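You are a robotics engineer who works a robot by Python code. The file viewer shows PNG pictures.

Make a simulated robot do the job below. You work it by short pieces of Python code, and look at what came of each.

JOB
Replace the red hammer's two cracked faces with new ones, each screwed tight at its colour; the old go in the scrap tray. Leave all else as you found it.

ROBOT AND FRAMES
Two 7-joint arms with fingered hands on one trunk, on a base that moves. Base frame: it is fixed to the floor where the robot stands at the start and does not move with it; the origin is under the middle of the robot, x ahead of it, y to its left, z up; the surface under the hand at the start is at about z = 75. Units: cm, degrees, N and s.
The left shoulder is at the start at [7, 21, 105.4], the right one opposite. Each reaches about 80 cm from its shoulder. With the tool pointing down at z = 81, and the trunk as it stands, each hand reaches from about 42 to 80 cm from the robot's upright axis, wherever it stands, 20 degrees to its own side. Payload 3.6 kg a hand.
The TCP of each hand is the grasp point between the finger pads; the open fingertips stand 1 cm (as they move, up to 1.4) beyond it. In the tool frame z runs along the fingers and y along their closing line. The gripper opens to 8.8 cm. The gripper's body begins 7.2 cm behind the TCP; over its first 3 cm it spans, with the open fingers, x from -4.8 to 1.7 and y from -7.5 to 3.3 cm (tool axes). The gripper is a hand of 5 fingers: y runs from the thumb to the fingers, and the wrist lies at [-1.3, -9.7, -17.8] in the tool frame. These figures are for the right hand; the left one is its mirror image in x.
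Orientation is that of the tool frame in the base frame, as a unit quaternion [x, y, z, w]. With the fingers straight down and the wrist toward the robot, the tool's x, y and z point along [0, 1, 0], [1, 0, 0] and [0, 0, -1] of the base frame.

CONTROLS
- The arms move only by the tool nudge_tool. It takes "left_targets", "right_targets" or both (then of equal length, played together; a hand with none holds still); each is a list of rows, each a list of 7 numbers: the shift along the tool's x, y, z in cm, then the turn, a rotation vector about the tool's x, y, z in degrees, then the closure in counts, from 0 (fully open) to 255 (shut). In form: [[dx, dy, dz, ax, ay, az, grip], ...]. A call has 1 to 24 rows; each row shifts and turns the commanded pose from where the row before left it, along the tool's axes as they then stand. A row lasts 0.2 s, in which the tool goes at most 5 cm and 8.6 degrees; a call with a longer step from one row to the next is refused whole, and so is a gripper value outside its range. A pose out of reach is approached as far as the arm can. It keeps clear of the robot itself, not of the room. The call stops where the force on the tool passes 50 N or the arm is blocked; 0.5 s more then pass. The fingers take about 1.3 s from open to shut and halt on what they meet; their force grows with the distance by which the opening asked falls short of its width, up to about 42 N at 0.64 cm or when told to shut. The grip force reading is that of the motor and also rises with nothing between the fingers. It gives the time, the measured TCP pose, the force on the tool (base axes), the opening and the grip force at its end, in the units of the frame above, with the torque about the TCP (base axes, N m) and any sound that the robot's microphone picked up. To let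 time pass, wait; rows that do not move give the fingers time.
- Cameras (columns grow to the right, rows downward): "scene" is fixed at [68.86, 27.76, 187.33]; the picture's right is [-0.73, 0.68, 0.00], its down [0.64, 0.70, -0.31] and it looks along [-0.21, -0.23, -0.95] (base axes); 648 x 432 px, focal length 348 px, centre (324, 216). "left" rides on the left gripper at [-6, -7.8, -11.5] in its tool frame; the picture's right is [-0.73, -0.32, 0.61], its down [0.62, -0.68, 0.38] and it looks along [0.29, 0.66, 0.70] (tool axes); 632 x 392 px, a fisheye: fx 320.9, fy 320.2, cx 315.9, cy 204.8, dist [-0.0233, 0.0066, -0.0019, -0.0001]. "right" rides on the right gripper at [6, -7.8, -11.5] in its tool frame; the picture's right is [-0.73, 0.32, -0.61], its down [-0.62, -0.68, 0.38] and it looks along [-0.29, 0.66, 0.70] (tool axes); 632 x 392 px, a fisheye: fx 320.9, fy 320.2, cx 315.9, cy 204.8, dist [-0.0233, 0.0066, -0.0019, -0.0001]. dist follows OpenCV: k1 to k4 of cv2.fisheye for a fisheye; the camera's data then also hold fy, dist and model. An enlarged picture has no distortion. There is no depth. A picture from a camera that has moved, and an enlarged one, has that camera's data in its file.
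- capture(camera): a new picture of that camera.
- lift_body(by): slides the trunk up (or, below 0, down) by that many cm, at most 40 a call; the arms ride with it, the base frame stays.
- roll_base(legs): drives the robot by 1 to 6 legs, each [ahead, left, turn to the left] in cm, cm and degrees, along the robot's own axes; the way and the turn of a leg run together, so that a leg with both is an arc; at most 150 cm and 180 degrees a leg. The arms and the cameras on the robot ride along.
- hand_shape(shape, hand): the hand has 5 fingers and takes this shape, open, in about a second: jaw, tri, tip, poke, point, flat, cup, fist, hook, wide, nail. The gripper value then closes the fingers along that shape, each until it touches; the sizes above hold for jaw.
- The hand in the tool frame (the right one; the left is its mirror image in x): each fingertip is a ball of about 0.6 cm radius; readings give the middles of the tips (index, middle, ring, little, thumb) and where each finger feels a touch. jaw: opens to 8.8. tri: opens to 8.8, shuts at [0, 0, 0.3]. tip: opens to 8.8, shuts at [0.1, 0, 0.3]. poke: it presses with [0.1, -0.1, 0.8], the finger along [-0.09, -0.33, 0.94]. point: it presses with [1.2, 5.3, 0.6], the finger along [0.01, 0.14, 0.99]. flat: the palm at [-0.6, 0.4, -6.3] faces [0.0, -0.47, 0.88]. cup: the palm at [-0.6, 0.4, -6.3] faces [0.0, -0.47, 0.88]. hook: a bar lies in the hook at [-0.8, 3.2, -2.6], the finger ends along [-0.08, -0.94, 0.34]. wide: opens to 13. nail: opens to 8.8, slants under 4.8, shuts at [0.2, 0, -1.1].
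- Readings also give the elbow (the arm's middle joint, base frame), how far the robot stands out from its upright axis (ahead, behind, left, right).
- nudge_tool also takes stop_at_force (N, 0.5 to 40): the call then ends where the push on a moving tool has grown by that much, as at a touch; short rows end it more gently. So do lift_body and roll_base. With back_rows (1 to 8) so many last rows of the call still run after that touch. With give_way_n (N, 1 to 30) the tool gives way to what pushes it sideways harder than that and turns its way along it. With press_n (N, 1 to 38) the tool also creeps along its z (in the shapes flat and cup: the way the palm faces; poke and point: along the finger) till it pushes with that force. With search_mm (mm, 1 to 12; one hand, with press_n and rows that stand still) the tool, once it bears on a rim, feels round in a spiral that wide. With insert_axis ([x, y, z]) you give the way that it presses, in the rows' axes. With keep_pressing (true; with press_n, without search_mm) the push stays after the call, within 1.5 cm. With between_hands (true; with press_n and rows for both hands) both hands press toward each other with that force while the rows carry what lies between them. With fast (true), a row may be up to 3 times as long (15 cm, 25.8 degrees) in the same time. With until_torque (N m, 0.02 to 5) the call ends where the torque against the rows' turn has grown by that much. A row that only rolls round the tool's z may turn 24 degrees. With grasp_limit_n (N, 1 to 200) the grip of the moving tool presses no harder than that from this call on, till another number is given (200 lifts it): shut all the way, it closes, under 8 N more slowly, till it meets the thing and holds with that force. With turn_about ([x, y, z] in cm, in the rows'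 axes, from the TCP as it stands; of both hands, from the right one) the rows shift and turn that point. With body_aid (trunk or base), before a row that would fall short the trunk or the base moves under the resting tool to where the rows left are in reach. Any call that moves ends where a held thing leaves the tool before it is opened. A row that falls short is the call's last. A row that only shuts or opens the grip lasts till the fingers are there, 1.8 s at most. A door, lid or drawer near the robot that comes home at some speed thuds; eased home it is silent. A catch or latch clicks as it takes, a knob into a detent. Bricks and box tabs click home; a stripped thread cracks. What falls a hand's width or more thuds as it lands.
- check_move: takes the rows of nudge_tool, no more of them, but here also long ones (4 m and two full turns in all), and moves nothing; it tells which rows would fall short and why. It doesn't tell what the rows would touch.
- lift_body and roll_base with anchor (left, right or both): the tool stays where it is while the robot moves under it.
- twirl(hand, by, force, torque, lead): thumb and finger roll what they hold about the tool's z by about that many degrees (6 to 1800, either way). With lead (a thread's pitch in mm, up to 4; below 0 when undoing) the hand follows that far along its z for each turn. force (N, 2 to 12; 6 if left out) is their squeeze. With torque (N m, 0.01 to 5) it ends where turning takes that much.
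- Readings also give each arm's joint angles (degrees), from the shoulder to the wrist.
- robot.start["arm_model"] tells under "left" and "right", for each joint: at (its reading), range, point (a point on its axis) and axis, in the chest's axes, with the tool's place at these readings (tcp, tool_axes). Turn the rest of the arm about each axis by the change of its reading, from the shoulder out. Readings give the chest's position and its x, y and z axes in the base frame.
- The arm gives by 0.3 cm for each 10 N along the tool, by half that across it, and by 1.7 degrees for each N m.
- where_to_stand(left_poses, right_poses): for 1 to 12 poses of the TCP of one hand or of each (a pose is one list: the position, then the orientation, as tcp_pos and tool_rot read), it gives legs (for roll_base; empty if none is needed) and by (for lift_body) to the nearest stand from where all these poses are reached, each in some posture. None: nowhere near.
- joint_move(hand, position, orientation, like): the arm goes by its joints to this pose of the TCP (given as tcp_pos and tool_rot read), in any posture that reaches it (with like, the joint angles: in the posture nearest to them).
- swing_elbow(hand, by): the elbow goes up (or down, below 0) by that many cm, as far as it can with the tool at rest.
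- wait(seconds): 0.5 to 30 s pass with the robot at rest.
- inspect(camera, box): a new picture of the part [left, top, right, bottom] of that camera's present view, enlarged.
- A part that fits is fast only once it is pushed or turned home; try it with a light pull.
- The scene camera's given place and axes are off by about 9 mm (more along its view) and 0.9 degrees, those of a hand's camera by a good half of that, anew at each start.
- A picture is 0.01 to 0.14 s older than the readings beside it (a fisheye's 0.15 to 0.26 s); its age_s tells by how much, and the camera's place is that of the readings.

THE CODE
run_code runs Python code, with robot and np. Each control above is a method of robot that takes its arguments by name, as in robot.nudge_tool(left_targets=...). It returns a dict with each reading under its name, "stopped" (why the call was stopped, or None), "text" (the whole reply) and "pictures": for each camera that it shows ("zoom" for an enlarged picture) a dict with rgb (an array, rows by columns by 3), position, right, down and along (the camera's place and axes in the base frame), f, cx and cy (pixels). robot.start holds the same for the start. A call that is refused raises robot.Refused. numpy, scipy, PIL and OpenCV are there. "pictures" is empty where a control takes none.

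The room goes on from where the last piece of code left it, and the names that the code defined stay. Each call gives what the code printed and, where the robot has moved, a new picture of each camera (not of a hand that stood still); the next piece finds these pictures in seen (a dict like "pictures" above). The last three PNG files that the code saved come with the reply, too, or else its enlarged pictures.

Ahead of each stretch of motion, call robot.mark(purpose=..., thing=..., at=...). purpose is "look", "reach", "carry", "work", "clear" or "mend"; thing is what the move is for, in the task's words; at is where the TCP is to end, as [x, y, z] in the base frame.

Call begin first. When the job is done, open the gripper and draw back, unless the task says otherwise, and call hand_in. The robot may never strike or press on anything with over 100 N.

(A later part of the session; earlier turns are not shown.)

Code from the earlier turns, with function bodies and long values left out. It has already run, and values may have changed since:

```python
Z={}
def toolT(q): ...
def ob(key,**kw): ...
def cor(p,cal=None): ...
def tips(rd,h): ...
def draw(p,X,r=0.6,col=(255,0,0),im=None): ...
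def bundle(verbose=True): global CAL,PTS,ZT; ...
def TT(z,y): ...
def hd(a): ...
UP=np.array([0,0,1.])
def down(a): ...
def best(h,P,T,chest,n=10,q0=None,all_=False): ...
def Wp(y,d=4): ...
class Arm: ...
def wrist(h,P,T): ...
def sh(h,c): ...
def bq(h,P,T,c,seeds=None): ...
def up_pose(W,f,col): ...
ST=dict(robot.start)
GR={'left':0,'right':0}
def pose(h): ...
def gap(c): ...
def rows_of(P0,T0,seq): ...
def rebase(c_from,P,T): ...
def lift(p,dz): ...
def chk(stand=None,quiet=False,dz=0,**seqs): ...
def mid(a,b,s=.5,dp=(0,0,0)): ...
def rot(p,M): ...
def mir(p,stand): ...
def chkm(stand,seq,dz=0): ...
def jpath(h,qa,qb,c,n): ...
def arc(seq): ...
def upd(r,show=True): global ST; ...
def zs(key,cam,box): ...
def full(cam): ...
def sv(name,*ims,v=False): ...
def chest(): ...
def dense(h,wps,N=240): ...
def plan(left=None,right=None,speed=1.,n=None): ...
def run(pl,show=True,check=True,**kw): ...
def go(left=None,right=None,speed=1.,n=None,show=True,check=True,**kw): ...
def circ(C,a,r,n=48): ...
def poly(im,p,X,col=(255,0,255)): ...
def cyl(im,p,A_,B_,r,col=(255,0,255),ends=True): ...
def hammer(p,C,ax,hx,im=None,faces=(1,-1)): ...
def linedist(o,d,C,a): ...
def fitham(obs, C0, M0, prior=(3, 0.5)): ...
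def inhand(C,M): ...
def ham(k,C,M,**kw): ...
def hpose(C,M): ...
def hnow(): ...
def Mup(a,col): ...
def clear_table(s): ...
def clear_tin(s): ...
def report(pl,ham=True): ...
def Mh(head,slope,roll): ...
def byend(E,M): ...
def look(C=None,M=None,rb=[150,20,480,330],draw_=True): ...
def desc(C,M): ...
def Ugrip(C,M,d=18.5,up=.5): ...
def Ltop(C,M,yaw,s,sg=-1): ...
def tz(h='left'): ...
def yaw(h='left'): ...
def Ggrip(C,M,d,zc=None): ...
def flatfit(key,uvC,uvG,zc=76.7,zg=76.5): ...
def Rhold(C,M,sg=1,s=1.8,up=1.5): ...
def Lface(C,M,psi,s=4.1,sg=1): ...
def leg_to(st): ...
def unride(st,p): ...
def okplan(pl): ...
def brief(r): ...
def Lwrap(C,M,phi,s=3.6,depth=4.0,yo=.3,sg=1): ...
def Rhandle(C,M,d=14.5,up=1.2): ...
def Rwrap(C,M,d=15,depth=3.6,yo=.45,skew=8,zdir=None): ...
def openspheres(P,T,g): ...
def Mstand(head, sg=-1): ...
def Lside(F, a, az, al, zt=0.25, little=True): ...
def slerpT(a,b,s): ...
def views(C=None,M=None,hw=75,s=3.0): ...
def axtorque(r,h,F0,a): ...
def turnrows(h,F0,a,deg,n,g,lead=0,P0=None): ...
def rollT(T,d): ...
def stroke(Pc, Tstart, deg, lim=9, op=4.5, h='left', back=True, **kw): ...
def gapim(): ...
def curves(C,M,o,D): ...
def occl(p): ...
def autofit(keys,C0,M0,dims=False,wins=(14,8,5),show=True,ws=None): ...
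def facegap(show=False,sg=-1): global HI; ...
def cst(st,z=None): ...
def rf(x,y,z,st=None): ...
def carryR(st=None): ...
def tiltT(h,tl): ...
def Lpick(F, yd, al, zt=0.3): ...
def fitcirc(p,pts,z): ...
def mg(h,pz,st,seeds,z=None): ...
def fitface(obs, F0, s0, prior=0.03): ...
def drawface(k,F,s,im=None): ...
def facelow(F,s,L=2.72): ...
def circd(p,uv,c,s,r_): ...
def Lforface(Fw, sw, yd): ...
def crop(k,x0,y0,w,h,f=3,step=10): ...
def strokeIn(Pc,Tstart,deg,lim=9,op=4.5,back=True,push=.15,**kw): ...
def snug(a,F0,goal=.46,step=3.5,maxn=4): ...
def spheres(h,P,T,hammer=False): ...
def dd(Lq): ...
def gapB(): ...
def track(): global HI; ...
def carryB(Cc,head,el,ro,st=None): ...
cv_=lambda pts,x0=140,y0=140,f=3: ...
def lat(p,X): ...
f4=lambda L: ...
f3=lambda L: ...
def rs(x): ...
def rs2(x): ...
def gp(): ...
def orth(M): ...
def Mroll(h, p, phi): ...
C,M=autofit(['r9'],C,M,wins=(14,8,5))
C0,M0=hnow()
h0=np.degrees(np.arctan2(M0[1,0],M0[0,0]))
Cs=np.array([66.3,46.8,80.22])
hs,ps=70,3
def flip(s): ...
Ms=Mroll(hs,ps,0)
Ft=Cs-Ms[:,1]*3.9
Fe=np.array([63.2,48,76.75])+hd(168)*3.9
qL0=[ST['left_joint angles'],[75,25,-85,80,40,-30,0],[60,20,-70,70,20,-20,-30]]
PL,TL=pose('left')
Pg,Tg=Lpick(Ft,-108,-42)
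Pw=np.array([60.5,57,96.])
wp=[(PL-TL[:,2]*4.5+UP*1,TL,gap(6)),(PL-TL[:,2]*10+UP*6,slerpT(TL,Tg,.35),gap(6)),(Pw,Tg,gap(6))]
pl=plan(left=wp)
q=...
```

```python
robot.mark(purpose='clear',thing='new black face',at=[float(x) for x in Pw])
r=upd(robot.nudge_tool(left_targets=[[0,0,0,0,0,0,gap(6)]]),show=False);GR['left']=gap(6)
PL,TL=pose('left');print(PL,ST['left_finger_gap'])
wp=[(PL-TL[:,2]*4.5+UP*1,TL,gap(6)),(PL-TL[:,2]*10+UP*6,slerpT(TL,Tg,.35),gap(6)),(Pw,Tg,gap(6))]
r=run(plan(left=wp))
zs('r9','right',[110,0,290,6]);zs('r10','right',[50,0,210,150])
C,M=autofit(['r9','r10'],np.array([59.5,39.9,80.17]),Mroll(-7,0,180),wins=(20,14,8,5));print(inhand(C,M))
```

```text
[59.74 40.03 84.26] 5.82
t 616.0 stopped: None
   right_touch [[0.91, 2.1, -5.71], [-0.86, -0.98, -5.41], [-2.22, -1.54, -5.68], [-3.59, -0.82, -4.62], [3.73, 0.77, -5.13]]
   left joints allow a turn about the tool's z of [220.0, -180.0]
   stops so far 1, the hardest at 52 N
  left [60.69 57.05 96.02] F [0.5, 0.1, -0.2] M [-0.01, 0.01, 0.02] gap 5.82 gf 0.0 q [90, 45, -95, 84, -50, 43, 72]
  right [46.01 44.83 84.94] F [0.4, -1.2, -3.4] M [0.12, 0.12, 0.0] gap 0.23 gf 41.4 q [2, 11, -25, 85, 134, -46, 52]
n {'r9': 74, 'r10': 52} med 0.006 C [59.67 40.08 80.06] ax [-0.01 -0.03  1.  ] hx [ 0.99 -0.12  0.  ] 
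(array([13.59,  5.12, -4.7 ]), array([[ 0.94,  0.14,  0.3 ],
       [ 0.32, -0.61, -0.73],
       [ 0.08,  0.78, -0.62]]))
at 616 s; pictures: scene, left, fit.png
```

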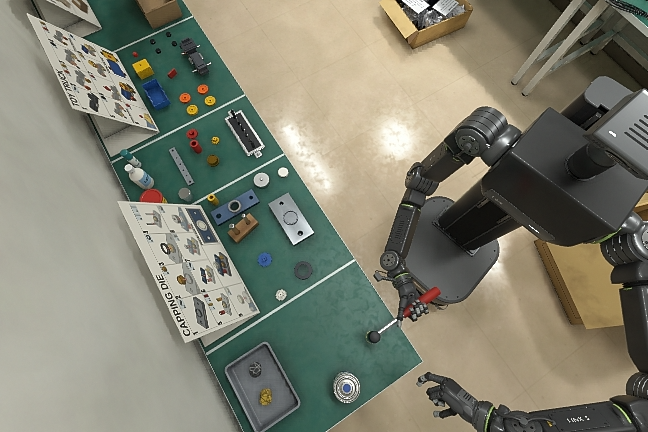

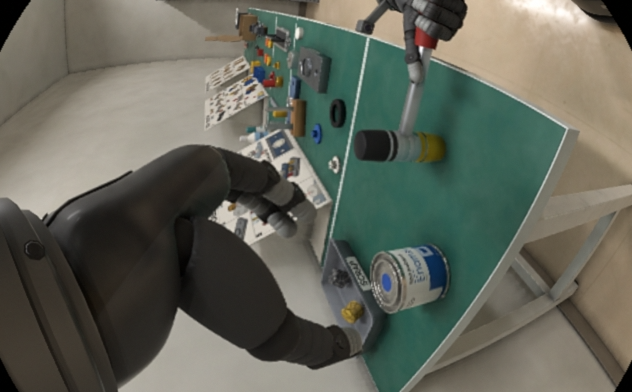

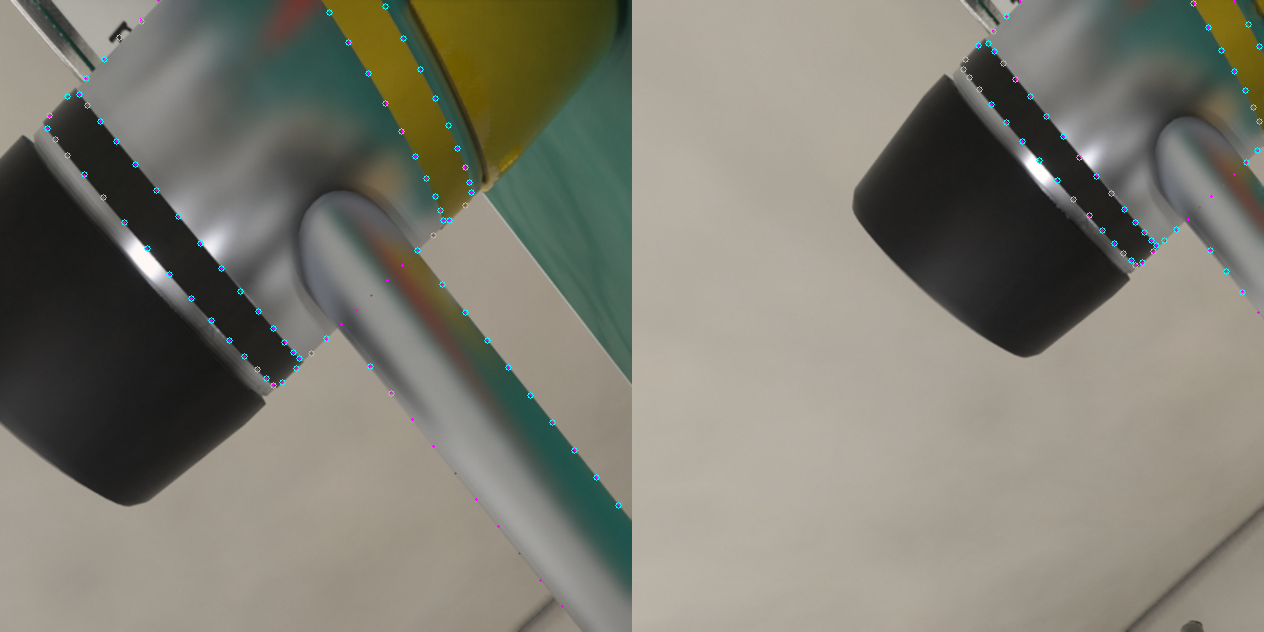

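```python
HI=inhand(C,M);C0,M0=hnow();h0=np.degrees(np.arctan2(M0[1,0],M0[0,0]))
zs('l12','left',[345,95,455,205]);sv('a.png',Z['l12']['rgb'])
Cs=np.array([66.3,46.8,80.15])
ss=np.linspace(0,1,13)[1:]
wpR=[(*hpose(*flip(s)),255) for s in ss]
pl=plan(right=wpR,speed=.9);print(len(pl['right']));report(pl)
print(chk(right=wpR))
def edge_d(X):return (X[...,:2]-np.array([50.3,42]))@hd(-10)[:2]
out=[]
for P,T,g in pl['right']:
    S=spheres('right',P,T,hammer=True);dx=-edge_d(S[:,:3]);dz=S[:,2]-75
    d=np.where(dx<0,dz,np.where(dz<0,dx,np.hypot(dx,dz)))-S[:,3];out.append((round(d[:15].min(),1),int(d[:15].argmin()),round(d[15:].min(),1)))
print(out)
```

```text
29
rows 29
table [1.8 4.  5.  5.8 6.6 7.3 7.8 8.5 8.1 7.7 7.3 7.  6.8 6.7 6.6 6.7 6.9 7.2 7.4 7.6 7.7 7.9 8.  7.7 7.1 6.5 5.6 2.9 1. ]
tin   [9.8 9.8 9.7 9.5 9.4 9.2 9.  8.7 8.5 8.4 8.2 8.1 8.  7.9 7.9 7.9 7.8 7.6 7.4 7.1 6.7 6.3 5.7 5.2 4.5 3.9 3.2 2.8 2.8]
hands [14.9 13.2 12.3 11.5 10.7 10.1  9.6  9.   8.7  8.4  8.2  8.   8.   8.1  8.2  8.3  8.6  8.9  9.3  9.7 10.  10.1 10.1  9.9  9.6  9.4  9.4 10.8 12.2]
every row is in reach
every row is in reach
[(np.float64(4.6), 13, np.float64(1.8)), (np.float64(6.4), 13, np.float64(4.0)), (np.float64(6.9), 9, np.float64(5.0)), (np.float64(7.3), 9, np.float64(5.8)), (np.float64(7.8), 9, np.float64(6.6)), (np.float64(8.1), 9, np.float64(7.3)), (np.float64(8.3), 9, np.float64(7.8)), (np.float64(8.4), 2, np.float64(8.5)), (np.float64(8.0), 2, np.float64(9.1)), (np.float64(7.6), 2, np.float64(9.6)), (np.float64(7.2), 2, np.float64(10.2)), (np.float64(6.9), 2, np.float64(10.2)), (np.float64(6.8), 2, np.float64(10.1)), (np.float64(6.7), 1, np.float64(10.1)), (np.float64(6.6), 1, np.float64(10.1)), (np.float64(6.7), 1, np.float64(9.9)), (np.float64(6.9), 1, np.float64(9.8)), (np.float64(7.2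), 2, np.float64(9.7)), (np.float64(7.4), 2, np.float64(9.6)), (np.float64(7.6), 4, np.float64(9.6)), (np.float64(7.7), 4, np.float64(9.1)), (np.float64(7.9), 4, np.float64(8.7)), (np.float64(8.0), 4, np.float64(8.2)), (np.float64(8.1), 5, np.float64(7.7)), (np.float64(8.0), 3, np.float64(7.1)), (np.float64(7.7), 3, np.float64(6.5)), (np.float64(7.1), 3, np.float64(5.6)), (np.float64(4.3), 14, np.float64(2.9)), (np.float64(2.4), 14, np.float64(1.0))]
at 616 s; pictures: scene, a.png
```

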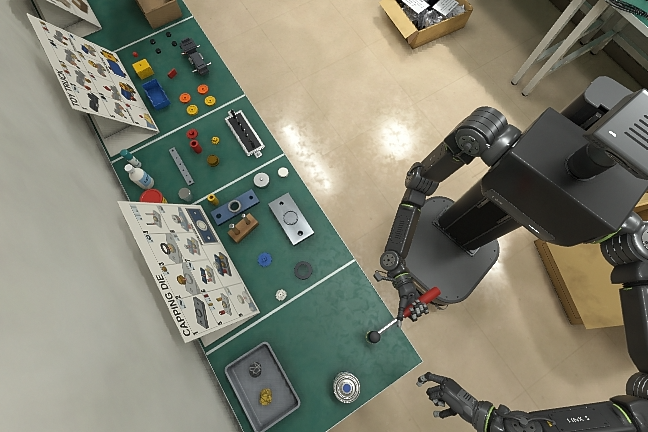

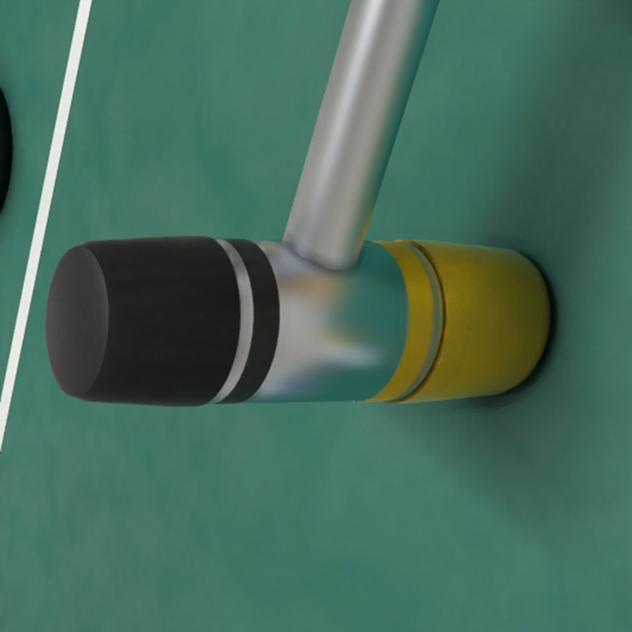

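```python
def flip(s):
    sm=lambda a,b:(lambda t:t*t*(3-2*t))(np.clip((s-a)/(b-a),0,1))
    phi=-180+177*sm(.05,.92);h=h0+(hs-h0)*sm(.15,.9);p=ps*sm(.7,1)+8*np.sin(np.pi*sm(.05,.92))
    Cc=C0+(Cs+UP*1.6-C0)*sm(.1,.9)+UP*7*np.sin(np.pi*np.clip(s,0,1))**.8
    return Cc,Mroll(h,p,phi)
wpR=[(*hpose(*flip(s)),255) for s in ss]
pl=plan(right=wpR,speed=.85);print(len(pl['right']))
robot.mark(purpose='carry',thing='red hammer',at=[float(x) for x in hpose(Cs,Mroll(hs,ps,-3))[0]])
r=run(pl)
zs('r9','right',[110,0,290,6]);zs('r10','right',[50,0,210,150])
C,M=autofit(['r9','r10'],*hnow(),wins=(24,14,8,5));print(inhand(C,M))
```

```text
30
t 623.4 stopped: None
   right_touch [[0.84, 2.08, -5.55], [-0.98, -0.98, -5.41], [-2.18, -1.41, -5.55], [-3.63, -0.81, -4.68], [3.86, 1.05, -4.99]]
   right joints allow a turn about the tool's z of [20.0, -340.0]
   stops so far 1, the hardest at 52 N
  left [60.55 56.91 95.87] F [-0.3, 0.1, 0.2] M [-0.02, 0.04, 0.02] gap 5.82 gf 0.1 q [90, 45, -95, 84, -51, 43, 72]
  right [64.31 32.62 75.89] F [0.0, -0.3, -4.5] M [-0.29, -0.09, -0.02] gap 0.22 gf 42.3 q [72, 24, -118, 83, -10, -70, 119]
n {'r9': 65, 'r10': 42} med 0.009 C [66.15 46.62 81.2 ] ax [-0.06  0.06 -1.  ] hx [0.38 0.93 0.03] 
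(array([13.58,  4.83, -4.46]), array([[ 0.93,  0.14,  0.33],
       [ 0.34, -0.63, -0.7 ],
       [ 0.11,  0.76, -0.64]]))
at 623 s; pictures: scene, right, fit.png
```

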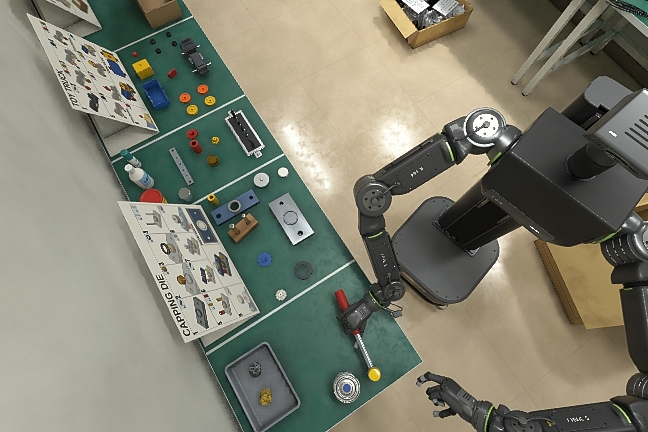

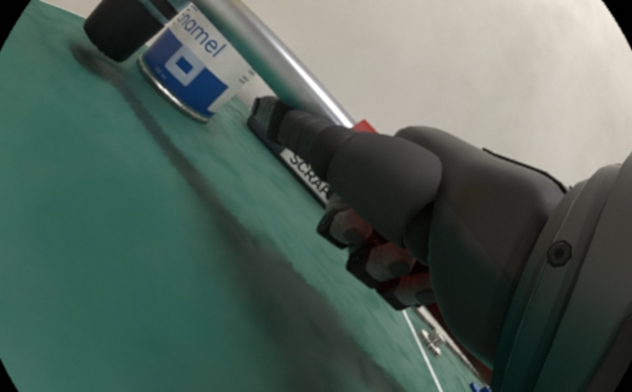

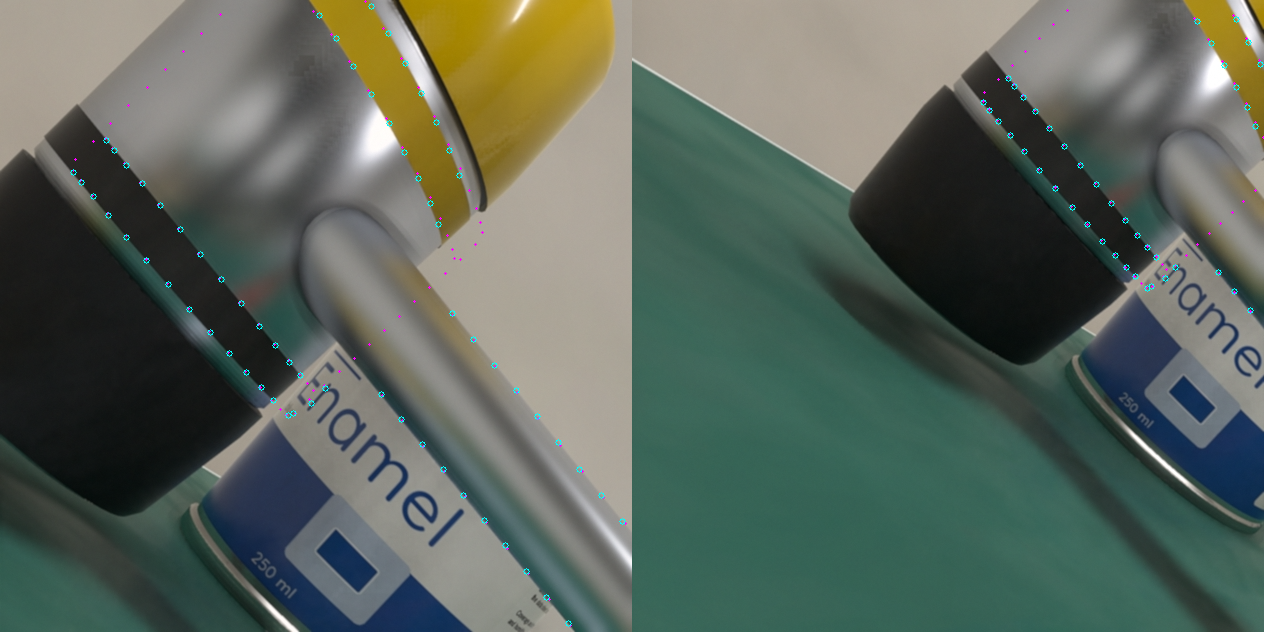

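```python
C,M=autofit(['r9','r10'],C+M[:,0]*.45,M,wins=(24,14,8,5));print(inhand(C,M))
HI=inhand(C,M);P,T=pose('right');S=spheres('right',P,T);print(np.round(S[:,2]-S[:,3]-75,1), 'end',C-M[:,0]*24.5)
```

```text
n {'r9': 83, 'r10': 54} med 0.006 C [66.04 46.88 81.21] ax [-0.07  0.06 -1.  ] hx [0.34 0.94 0.04] 
(array([13.83,  4.75, -4.57]), array([[ 0.94,  0.14,  0.3 ],
       [ 0.32, -0.63, -0.71],
       [ 0.09,  0.76, -0.64]]))
[4.3 4.6 4.3 2.6 3.  2.7 3.4 3.5 3.9 6.8 7.  3.4 3.8 4.2 3.2] end [57.61 23.89 80.32]
at 623 s; pictures: fit.png
```

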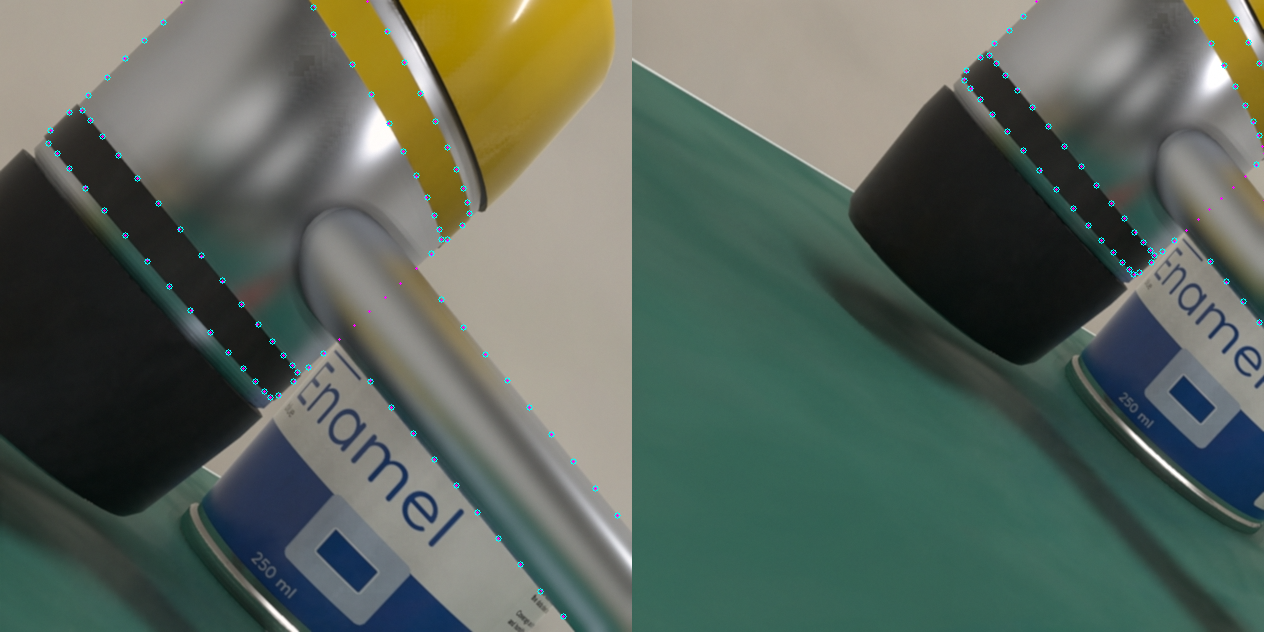

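```python
Mt=Mroll(70,4.5,-4);Ca=np.array([66.1,46.85,80.65])
Pa,Ta=hpose(Ca,Mt);P,T=pose('right')
pl={'right':[(*mid((P,T),(Pa,Ta),k/3)[:2],255) for k in(1,2,3)]+[(Pa-UP*.15*k,Ta,255) for k in range(1,7)]}
S=spheres('right',Pa-UP*.5,Ta);print(np.round(S[:,2]-S[:,3]-75,1))
r=run(pl,stop_at_force=3)
zs('r9','right',[110,0,290,6]);zs('r10','right',[50,0,210,150])
C,M=autofit(['r9','r10'],*hnow(),wins=(24,14,8,5));HI=inhand(C,M)
zs('r11','right',[230,130,450,350]);sv('a.png',Z['r11']['rgb'],zs('l12','left',[330,170,500,340]))
```

```text
[2.7 2.9 2.7 1.  1.2 1.  2.  2.  2.2 5.2 5.2 1.6 1.8 2.1 1.5]
t 625.9 stopped: stopped in row 9 (right hand): the force on the tool changed by as much as was asked; the commanded pose now lies on the row's line, as far along as the tool got
   right_touch [[0.96, 2.02, -5.54], [-0.88, -0.99, -5.44], [-2.14, -1.54, -5.65], [-3.58, -0.83, -4.63], [3.9, 1.03, -4.9]]
   right joints allow a turn about the tool's z of [30.0, -340.0]
   stops so far 1, the hardest at 52 N
   stopped in row 9 (right hand) the force on the tool changed by as much as was asked; the commanded pose now lies on the row's line, as far along as the tool got
  left [60.53 56.9  95.88] F [0.0, 0.1, 0.6] M [0.01, -0.02, -0.02] gap 5.82 gf 0.0 q [90, 45, -95, 84, -51, 43, 72]
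  right [64.7  32.92 74.34] F [0.2, 0.8, -4.1] M [-0.04, -0.07, -0.04] gap 0.22 gf 41.8 q [68, 23, -118, 79, -14, -68, 123]
STOPPED stopped in row 9 (right hand): the force on the tool changed by as much as was asked; the commanded pose now lies on the row's line, as far along as the tool got
n {'r9': 83, 'r10': 53} med 0.006 C [66.19 46.67 80.33] ax [-0.03  0.12 -0.99] hx [0.37 0.92 0.1 ]
at 626 s; pictures: scene, right, fit.png, a.png
```

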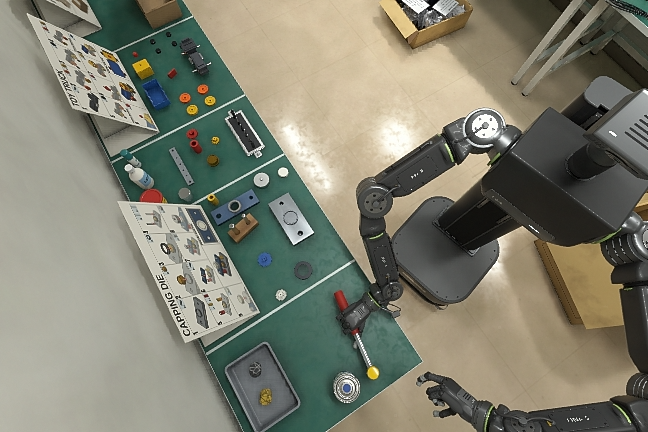

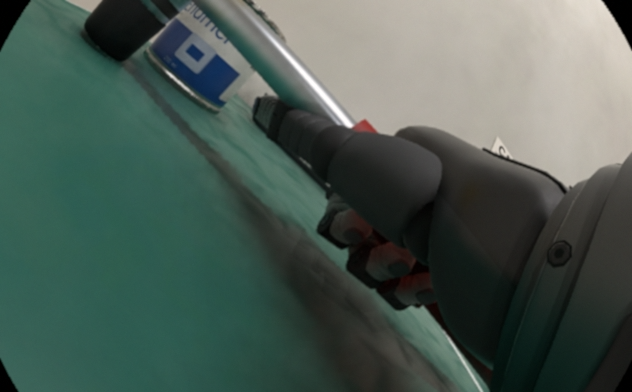

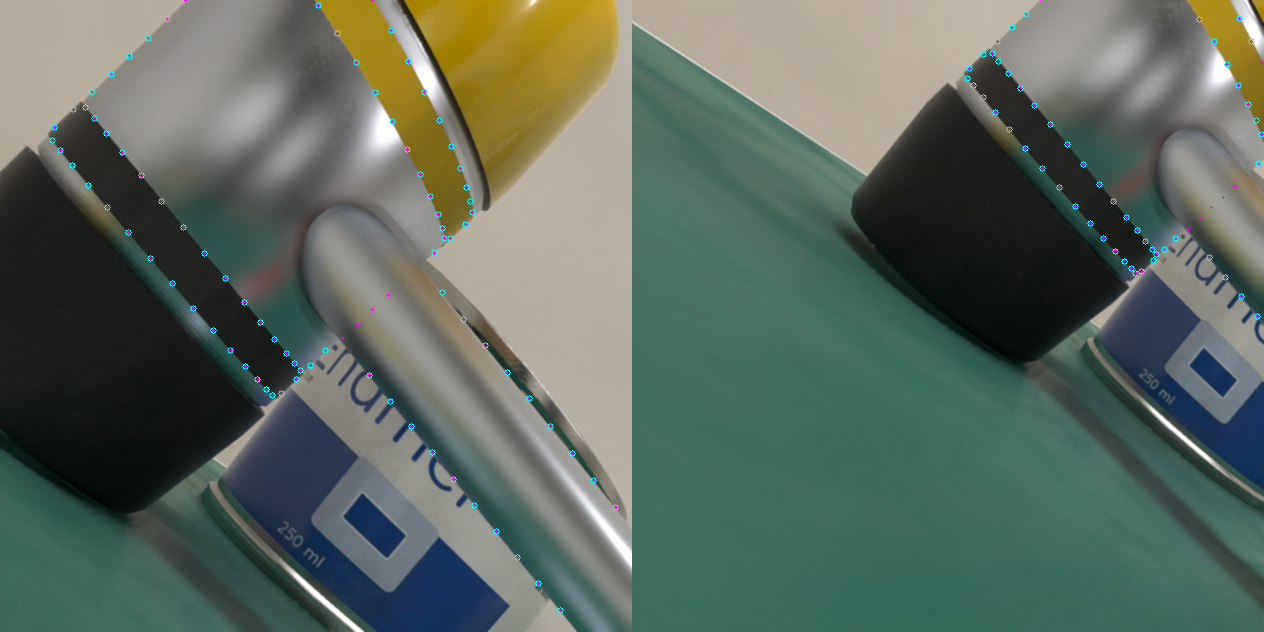

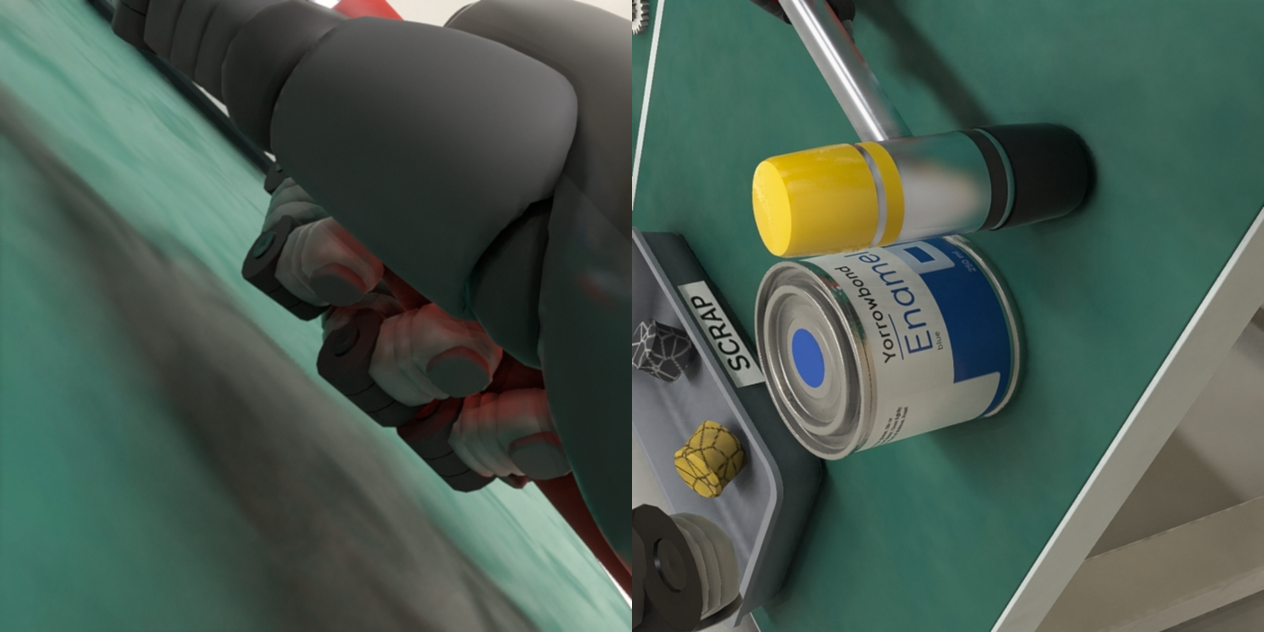

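```python
CL,ML=autofit(['l12'],C,M,wins=(24,14,8,5))
Ft=CL-ML[:,1]*3.85;print(Ft,C-M[:,1]*3.85)
Pg,Tg=Lpick(Ft,-111,-42)
wp=[(Pg-Tg[:,2]*5.5+UP*.8,Tg,gap(6)),(Pg,Tg,gap(6))]
pl=plan(left=wp,speed=.7);print(len(pl['left']),okplan(pl));report(pl)
for P,T,g in pl['left']:print(P)
```

```text
n {'l12': 109} med 0.016 C [65.99 46.64 80.56] ax [-0.03  0.11 -0.99] hx [0.34 0.94 0.09] 
[66.12 46.23 84.39] [66.32 46.21 84.15]
7 every row is in reach
rows 7
table [19.5 18.2 16.6 14.6 12.2  9.9  8.7]
tin   [17.5 15.7 13.8 11.4  8.5  5.7  4.4]
hands [12.  10.   7.9  5.8  3.2  0.9  0.5]
[60.56 55.5  95.37]
[60.8  52.79 94.14]
[61.29 50.3  92.56]
[62.07 48.26 90.54]
[63.26 47.03 88.12]
[65.01 46.4  85.78]
[65.93 46.3  84.61]
at 626 s; pictures: scene, fit.png
```

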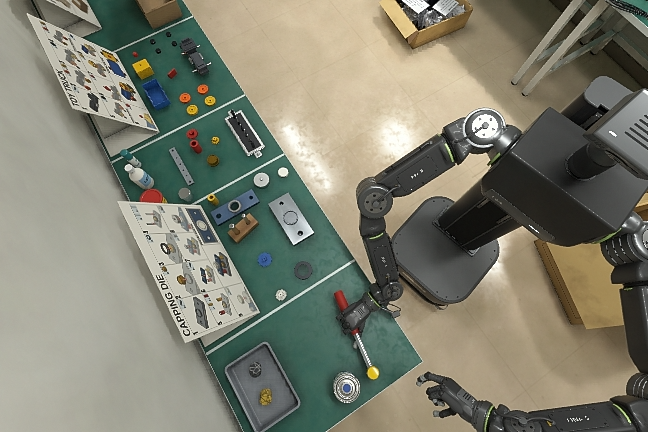

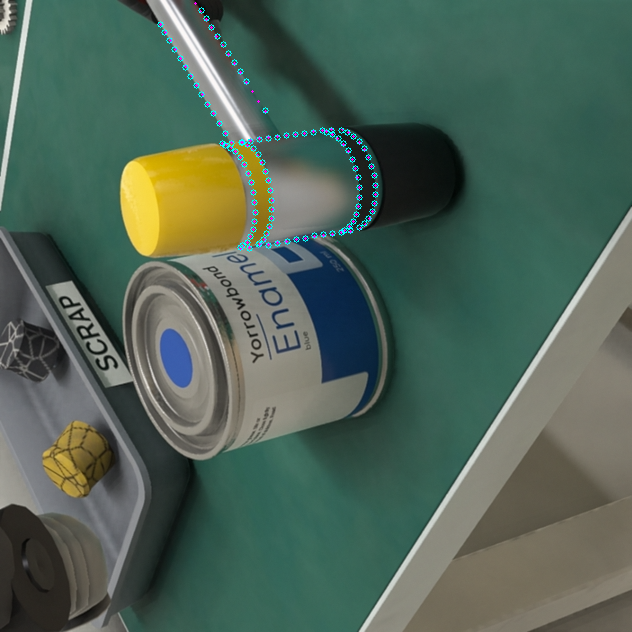

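```python
Ft=np.array([66.22,46.22,84.15]);Pg,Tg=Lpick(Ft,-111,-42)
wp=[(Pg-Tg[:,2]*5.5+UP*.8,Tg,gap(6)),(Pg,Tg,gap(6))]
robot.mark(purpose='reach',thing='red hammer',at=[float(x) for x in Pg])
r=run(plan(left=wp,n=9))
zs('l12','left',[240,170,440,370])
CL,ML=autofit(['l12'],CL,ML,wins=(24,14,8,5))
PL,TL=pose('left');print('face in tool',TL.T@(CL-ML[:,1]*3.85-PL))
```

```text
t 628.1 stopped: None
   right_touch [[0.94, 2.02, -5.56], [-0.96, -1.01, -5.42], [-2.23, -1.52, -5.68], [-3.61, -0.85, -4.55], [3.98, 1.0, -4.9]]
   left joints allow a turn about the tool's z of [220.0, -190.0]
   stops so far 1, the hardest at 52 N
  left [66.22 46.3  84.4 ] F [0.1, 0.1, 0.1] M [-0.04, 0.01, -0.05] gap 5.82 gf 0.0 q [75, 19, -91, 54, -49, 41, 58]
  right [64.7  32.89 74.34] F [0.4, 0.4, -4.1] M [-0.09, -0.05, -0.04] gap 0.22 gf 42.0 q [68, 23, -118, 79, -14, -68, 123]
n {'l12': 105} med 0.007 C [66.2  46.65 80.32] ax [-0.03  0.11 -0.99] hx [0.34 0.94 0.09] 
face in tool [-0.08  0.02  0.27]
at 628 s; pictures: scene, left, fit.png
```

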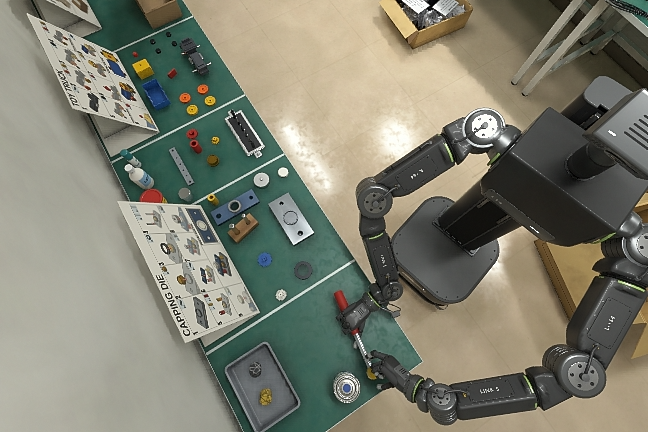

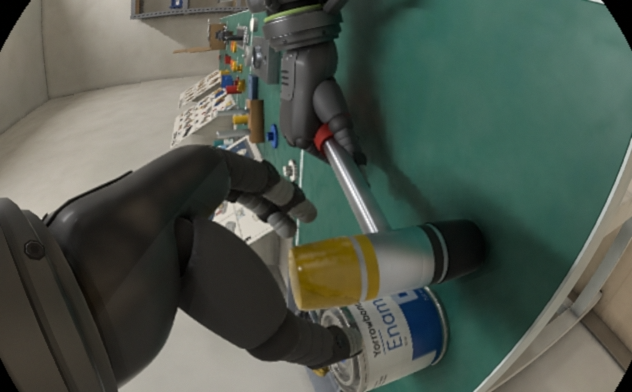

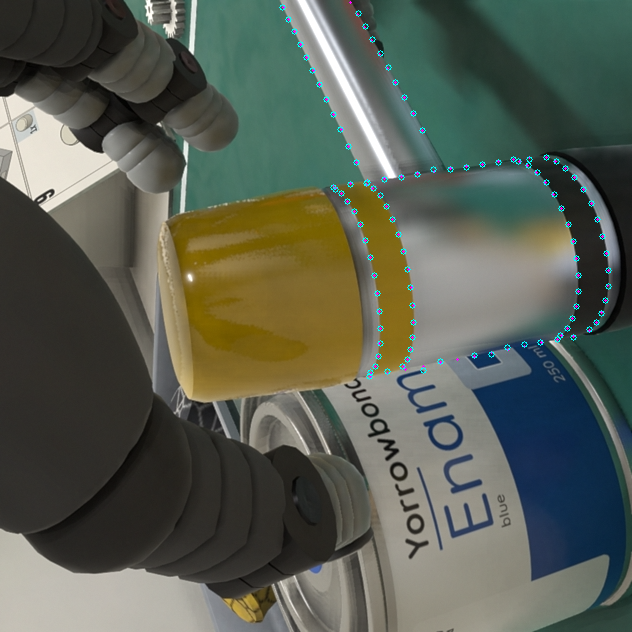

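```python
r=upd(robot.nudge_tool(left_targets=[[0,0,0,0,0,0,255]],grasp_limit_n=14));GR['left']=255
P,T=pose('right')
robot.mark(purpose='clear',thing='red hammer',at=[float(x) for x in P+np.array([-4,-6,14])])
pl={'right':[(P+UP*dz,T,g) for dz,g in[(0,215),(0,175),(.1,135),(.25,95),(.4,55),(.5,15),(.5,0),(.5,0)]]}
r=run(pl)
print(ST['right_fingertips'],r.get('right_touch'),tips(ST,'right'))
zs('l12','left',[240,170,440,370]);zs('l13','left',[250,20,430,200])
CL,ML=autofit(['l12'],CL,ML,wins=(24,14,8,5))
sv('a.png',Z['l13']['rgb'],zs('s7','scene',[310,270,420,380]))
```

```text
t 630.4 stopped: None
   left_mean force [-0.31, -0.46, 0.17]
   left_touch [[-0.77, 1.6, 0.46], [0.69, 1.6, 0.16], None, None, [-0.03, -1.66, 0.29]]
   right_mean force [0.23, 0.29, -3.33]
   right_touch [[0.9, 1.98, -5.53], [-0.9, -1.04, -5.43], [-2.22, -1.5, -5.72], [-3.57, -0.76, -4.61], [3.91, 1.05, -4.91]]
   left joints allow a turn about the tool's z of [220.0, -190.0]
   stops so far 1, the hardest at 52 N
  left [66.23 46.3  84.41] F [-1.4, -0.6, 0.0] M [0.03, 0.01, 0.01] gap 2.71 gf 14.2 q [75, 19, -91, 54, -50, 41, 58]
  right [64.7  32.89 74.35] F [0.7, 0.8, -2.6] M [-0.1, -0.06, -0.03] gap 0.22 gf 42.1 q [68, 23, -118, 79, -14, -68, 123]
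t 633.2 stopped: None
   left_mean force [-0.31, -3.8, 5.23]
   left_touch [[-0.67, 1.64, 0.43], [0.71, 1.58, 0.19], None, None, [0.15, -1.45, 0.3]]
   right_mean force [0.52, 3.67, -10.16]
   right_touch [[0.9, 2.55, -5.88], None, None, None, [3.68, 1.81, -4.69]]
   right joints allow a turn about the tool's z of [30.0, -220.0]
   stops so far 1, the hardest at 52 N
  left [66.26 46.25 84.54] F [-0.8, -3.2, 4.6] M [-0.06, -0.11, 0.0] gap 2.58 gf 13.4 q [75, 20, -91, 55, -50, 41, 58]
  right [64.6  32.89 74.3 ] F [0.5, 3.6, -10.8] M [-1.33, 0.2, 0.03] gap 4.01 gf 0.1 q [69, 23, -118, 79, -12, -69, 120]
[[0.54, 2.83, -1.44], [-0.92, 3.08, -0.88], [-2.47, 2.7, -1.26], [-3.8, 1.8, -2.65], [4.43, 3.71, -3.2]] [[0.9, 2.55, -5.88], None, None, None, [3.68, 1.81, -4.69]] [[66.04 33.61 77.09]
 [66.51 32.11 76.91]
 [65.92 30.59 77.12]
 [64.32 29.38 77.8 ]
 [65.84 37.66 78.7 ]]
n {'l12': 54} med 0.022 C [66.1  47.07 80.89] ax [-0.03  0.14 -0.99] hx [0.42 0.9  0.11]
at 633 s; pictures: scene, right, left, fit.png, a.png
```

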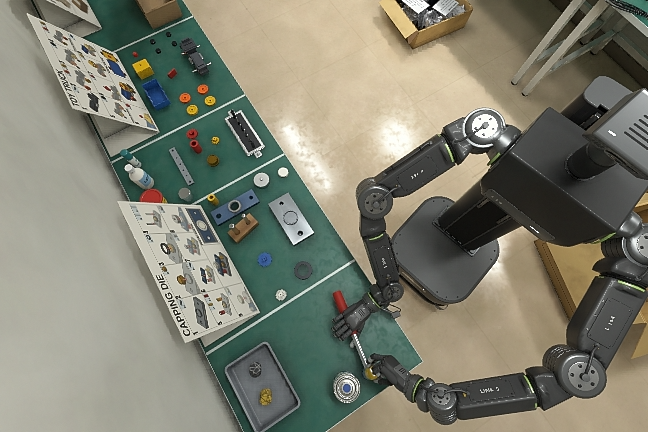

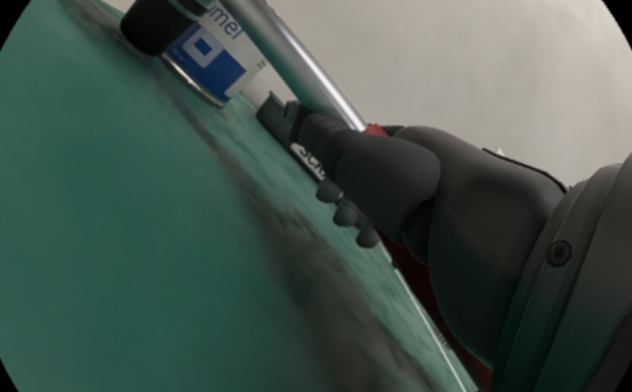

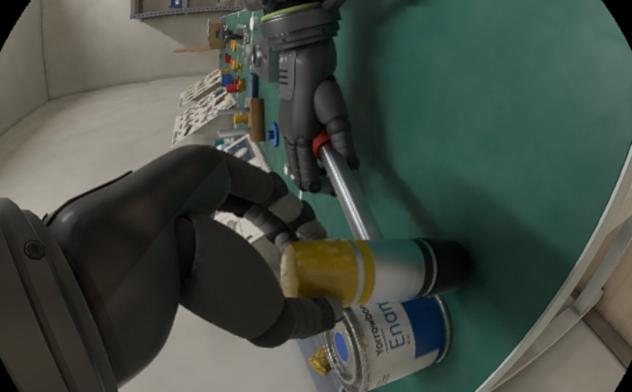

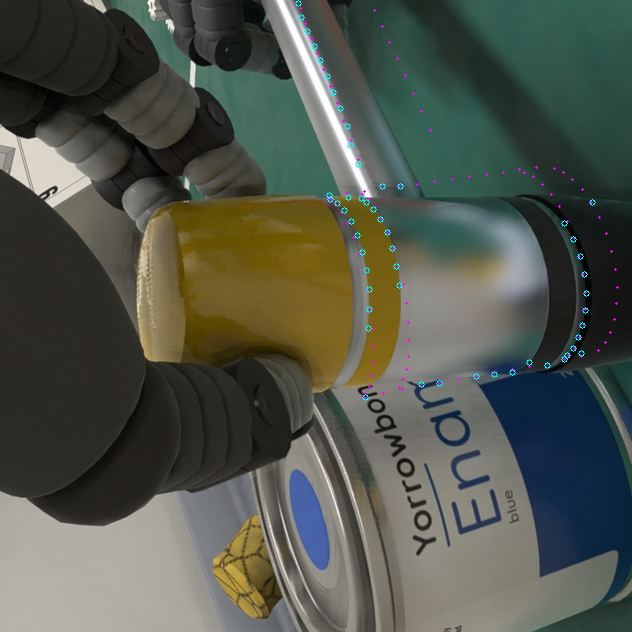

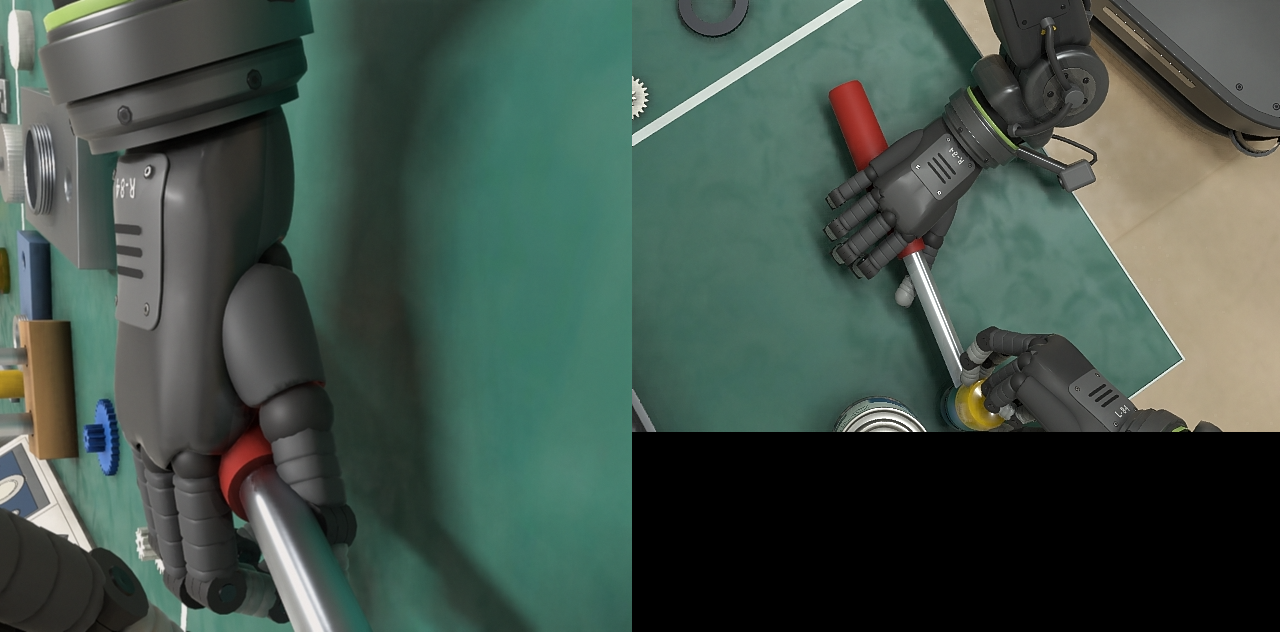

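```python
zs('r9','right',[140,0,320,6]);zs('r10','right',[90,0,250,150])
C1=np.array([66.7,46.9,81.0]);M1_=Mroll(66,8,-1)
best=None
for dx in(-.3,0,.3,.6):
  for dy in(-.3,0,.3):
    try:
        import io,contextlib
        bf=io.StringIO()
        with contextlib.redirect_stdout(bf):Cq,Mq=autofit(['r9','l12'],C1+np.array([dx,dy,0]),M1_,wins=(30,20,12,6))
        print(dx,dy,bf.getvalue().strip())
    except Exception as e:print(e)
```

```text
-0.3 -0.3 n {'r9': 64, 'l12': 80} med 0.029 C [66.84 46.35 80.71] ax [ 0.14  0.11 -0.98] hx [0.41 0.9  0.16]
-0.3 0 n {'r9': 64, 'l12': 81} med 0.029 C [66.84 46.35 80.71] ax [ 0.14  0.11 -0.98] hx [0.41 0.9  0.16]
-0.3 0.3 n {'r9': 19, 'l12': 62} med 0.033 C [66.34 47.21 81.03] ax [ 0.08  0.17 -0.98] hx [0.31 0.93 0.19]
0 -0.3 n {'r9': 57, 'l12': 107} med 0.013 C [67.03 46.07 80.69] ax [ 0.16  0.06 -0.98] hx [0.33 0.94 0.11]
0 0 n {'r9': 67, 'l12': 79} med 0.029 C [66.87 46.32 80.72] ax [ 0.15  0.11 -0.98] hx [0.41 0.9  0.16]
0 0.3 n {'r9': 21, 'l12': 62} med 0.028 C [66.36 47.24 80.95] ax [ 0.05  0.18 -0.98] hx [0.3  0.94 0.18]
0.3 -0.3 n {'r9': 26, 'l12': 67} med 0.024 C [67.12 46.32 80.73] ax [-0.12  0.15 -0.98] hx [0.34 0.94 0.11]
0.3 0 n {'r9': 79, 'l12': 67} med 0.016 C [67.03 46.3  80.69] ax [ 0.16  0.05 -0.99] hx [0.33 0.94 0.1 ]
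0.3 0.3 n {'r9': 28, 'l12': 40} med 0.036 C [66.95 46.88 80.74] ax [ 0.09  0.08 -0.99] hx [0.42 0.9  0.11]
0.6 -0.3 n {'r9': 30, 'l12': 64} med 0.027 C [67.21 46.27 80.66] ax [-0.12  0.14 -0.98] hx [0.36 0.93 0.09]
0.6 0 n {'r9': 81, 'l12': 63} med 0.021 C [67.14 46.36 80.7 ] ax [ 0.15  0.05 -0.99] hx [0.34 0.94 0.1 ]
0.6 0.3 n {'r9': 81, 'l12': 62} med 0.022 C [67.15 46.36 80.7 ] ax [ 0.15  0.05 -0.99] hx [0.34 0.94 0.1 ]
at 633 s; pictures: fit.png
```

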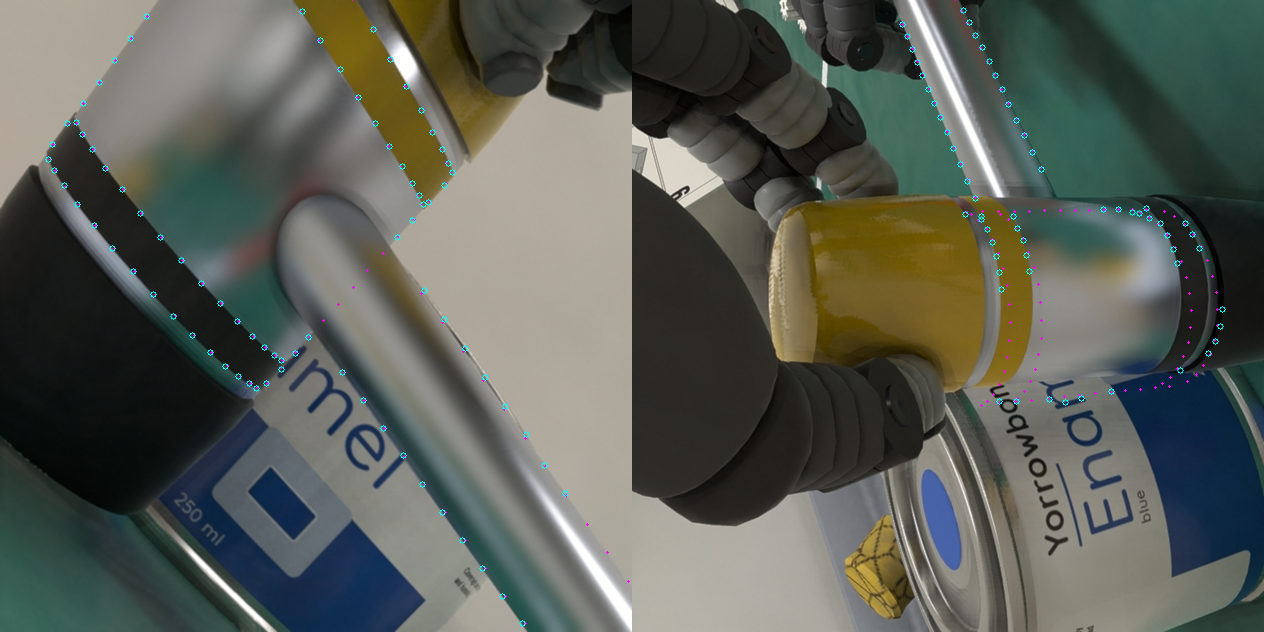

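```python
Mi=orth(np.stack([[.33,.94,.1],[.16,.05,-.985],np.cross([.33,.94,.1],[.16,.05,-.985])],1))
CL,ML=autofit(['l12'],np.array([67.03,46.07,80.69]),Mi,wins=(14,8,5),show=True)
C,M=autofit(['r9','r10'],np.array([67.1,46.35,80.7]),Mi,wins=(14,8,5))
hxh=M[:,0].copy();hxh[2]=0;hxh/=np.linalg.norm(hxh);away=np.cross(hxh,UP)
def rel(X,C=C,M=M):
    d=np.atleast_2d(X)-C;s=-d@M[:,0];q=d+s[:,None]*M[:,0];return np.c_[s,q@away,q[:,2]].round(2)
P,T=pose('right')
print(rel(tips(ST,'right')));print(rel([P+T@np.array(t) for t in ST['right_touch'] if t is not None]))
S=spheres('right',P,T);print(rel(S[6:,:3]),np.round(S[:,2]-S[:,3]-75,1));print('end',C-M[:,0]*24.9)
p=cor(Z['s7']);im=draw(p,tips(ST,'right'));im=draw(p,[C-M[:,0]*s for s in(0,5,11.4,24.9)],r=.3,col=(0,255,255),im=im);sv('a.png',im)
```

```text
n {'l12': 104} med 0.006 C [66.91 46.2  80.82] ax [ 0.17  0.04 -0.98] hx [0.35 0.93 0.1 ] 
n {'r9': 81, 'r10': 50} med 0.007 C [67.05 46.32 80.69] ax [ 0.15  0.04 -0.99] hx [0.4  0.91 0.1 ] 
[[12.33  4.23 -2.32]
 [13.52  5.28 -2.38]
 [15.11  5.35 -2.01]
 [16.8   4.39 -1.15]
 [ 8.56  2.41 -1.1 ]]
[[12.46  1.32  1.04]
 [10.13  0.44 -0.82]]
[[  7.78   0.96  -2.3 ]
 [ 10.41  -1.24  -1.66]
 [ 12.96  -3.51  -0.46]
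 [ 12.63   0.09   2.14]
 [ 16.99   1.5    2.73]
 [ 17.22  -4.65   1.4 ]
 [ 18.65  -8.72   2.54]
 [ 20.32 -13.67   4.26]
 [ 12.35 -12.68  -0.79]] [2.7 3.  2.7 0.9 1.4 1.1 1.8 1.8 2.2 5.2 5.4 1.7 2.  2.3 1.4]
end [56.99 23.68 78.11]
at 633 s; pictures: fit.png, a.png
```

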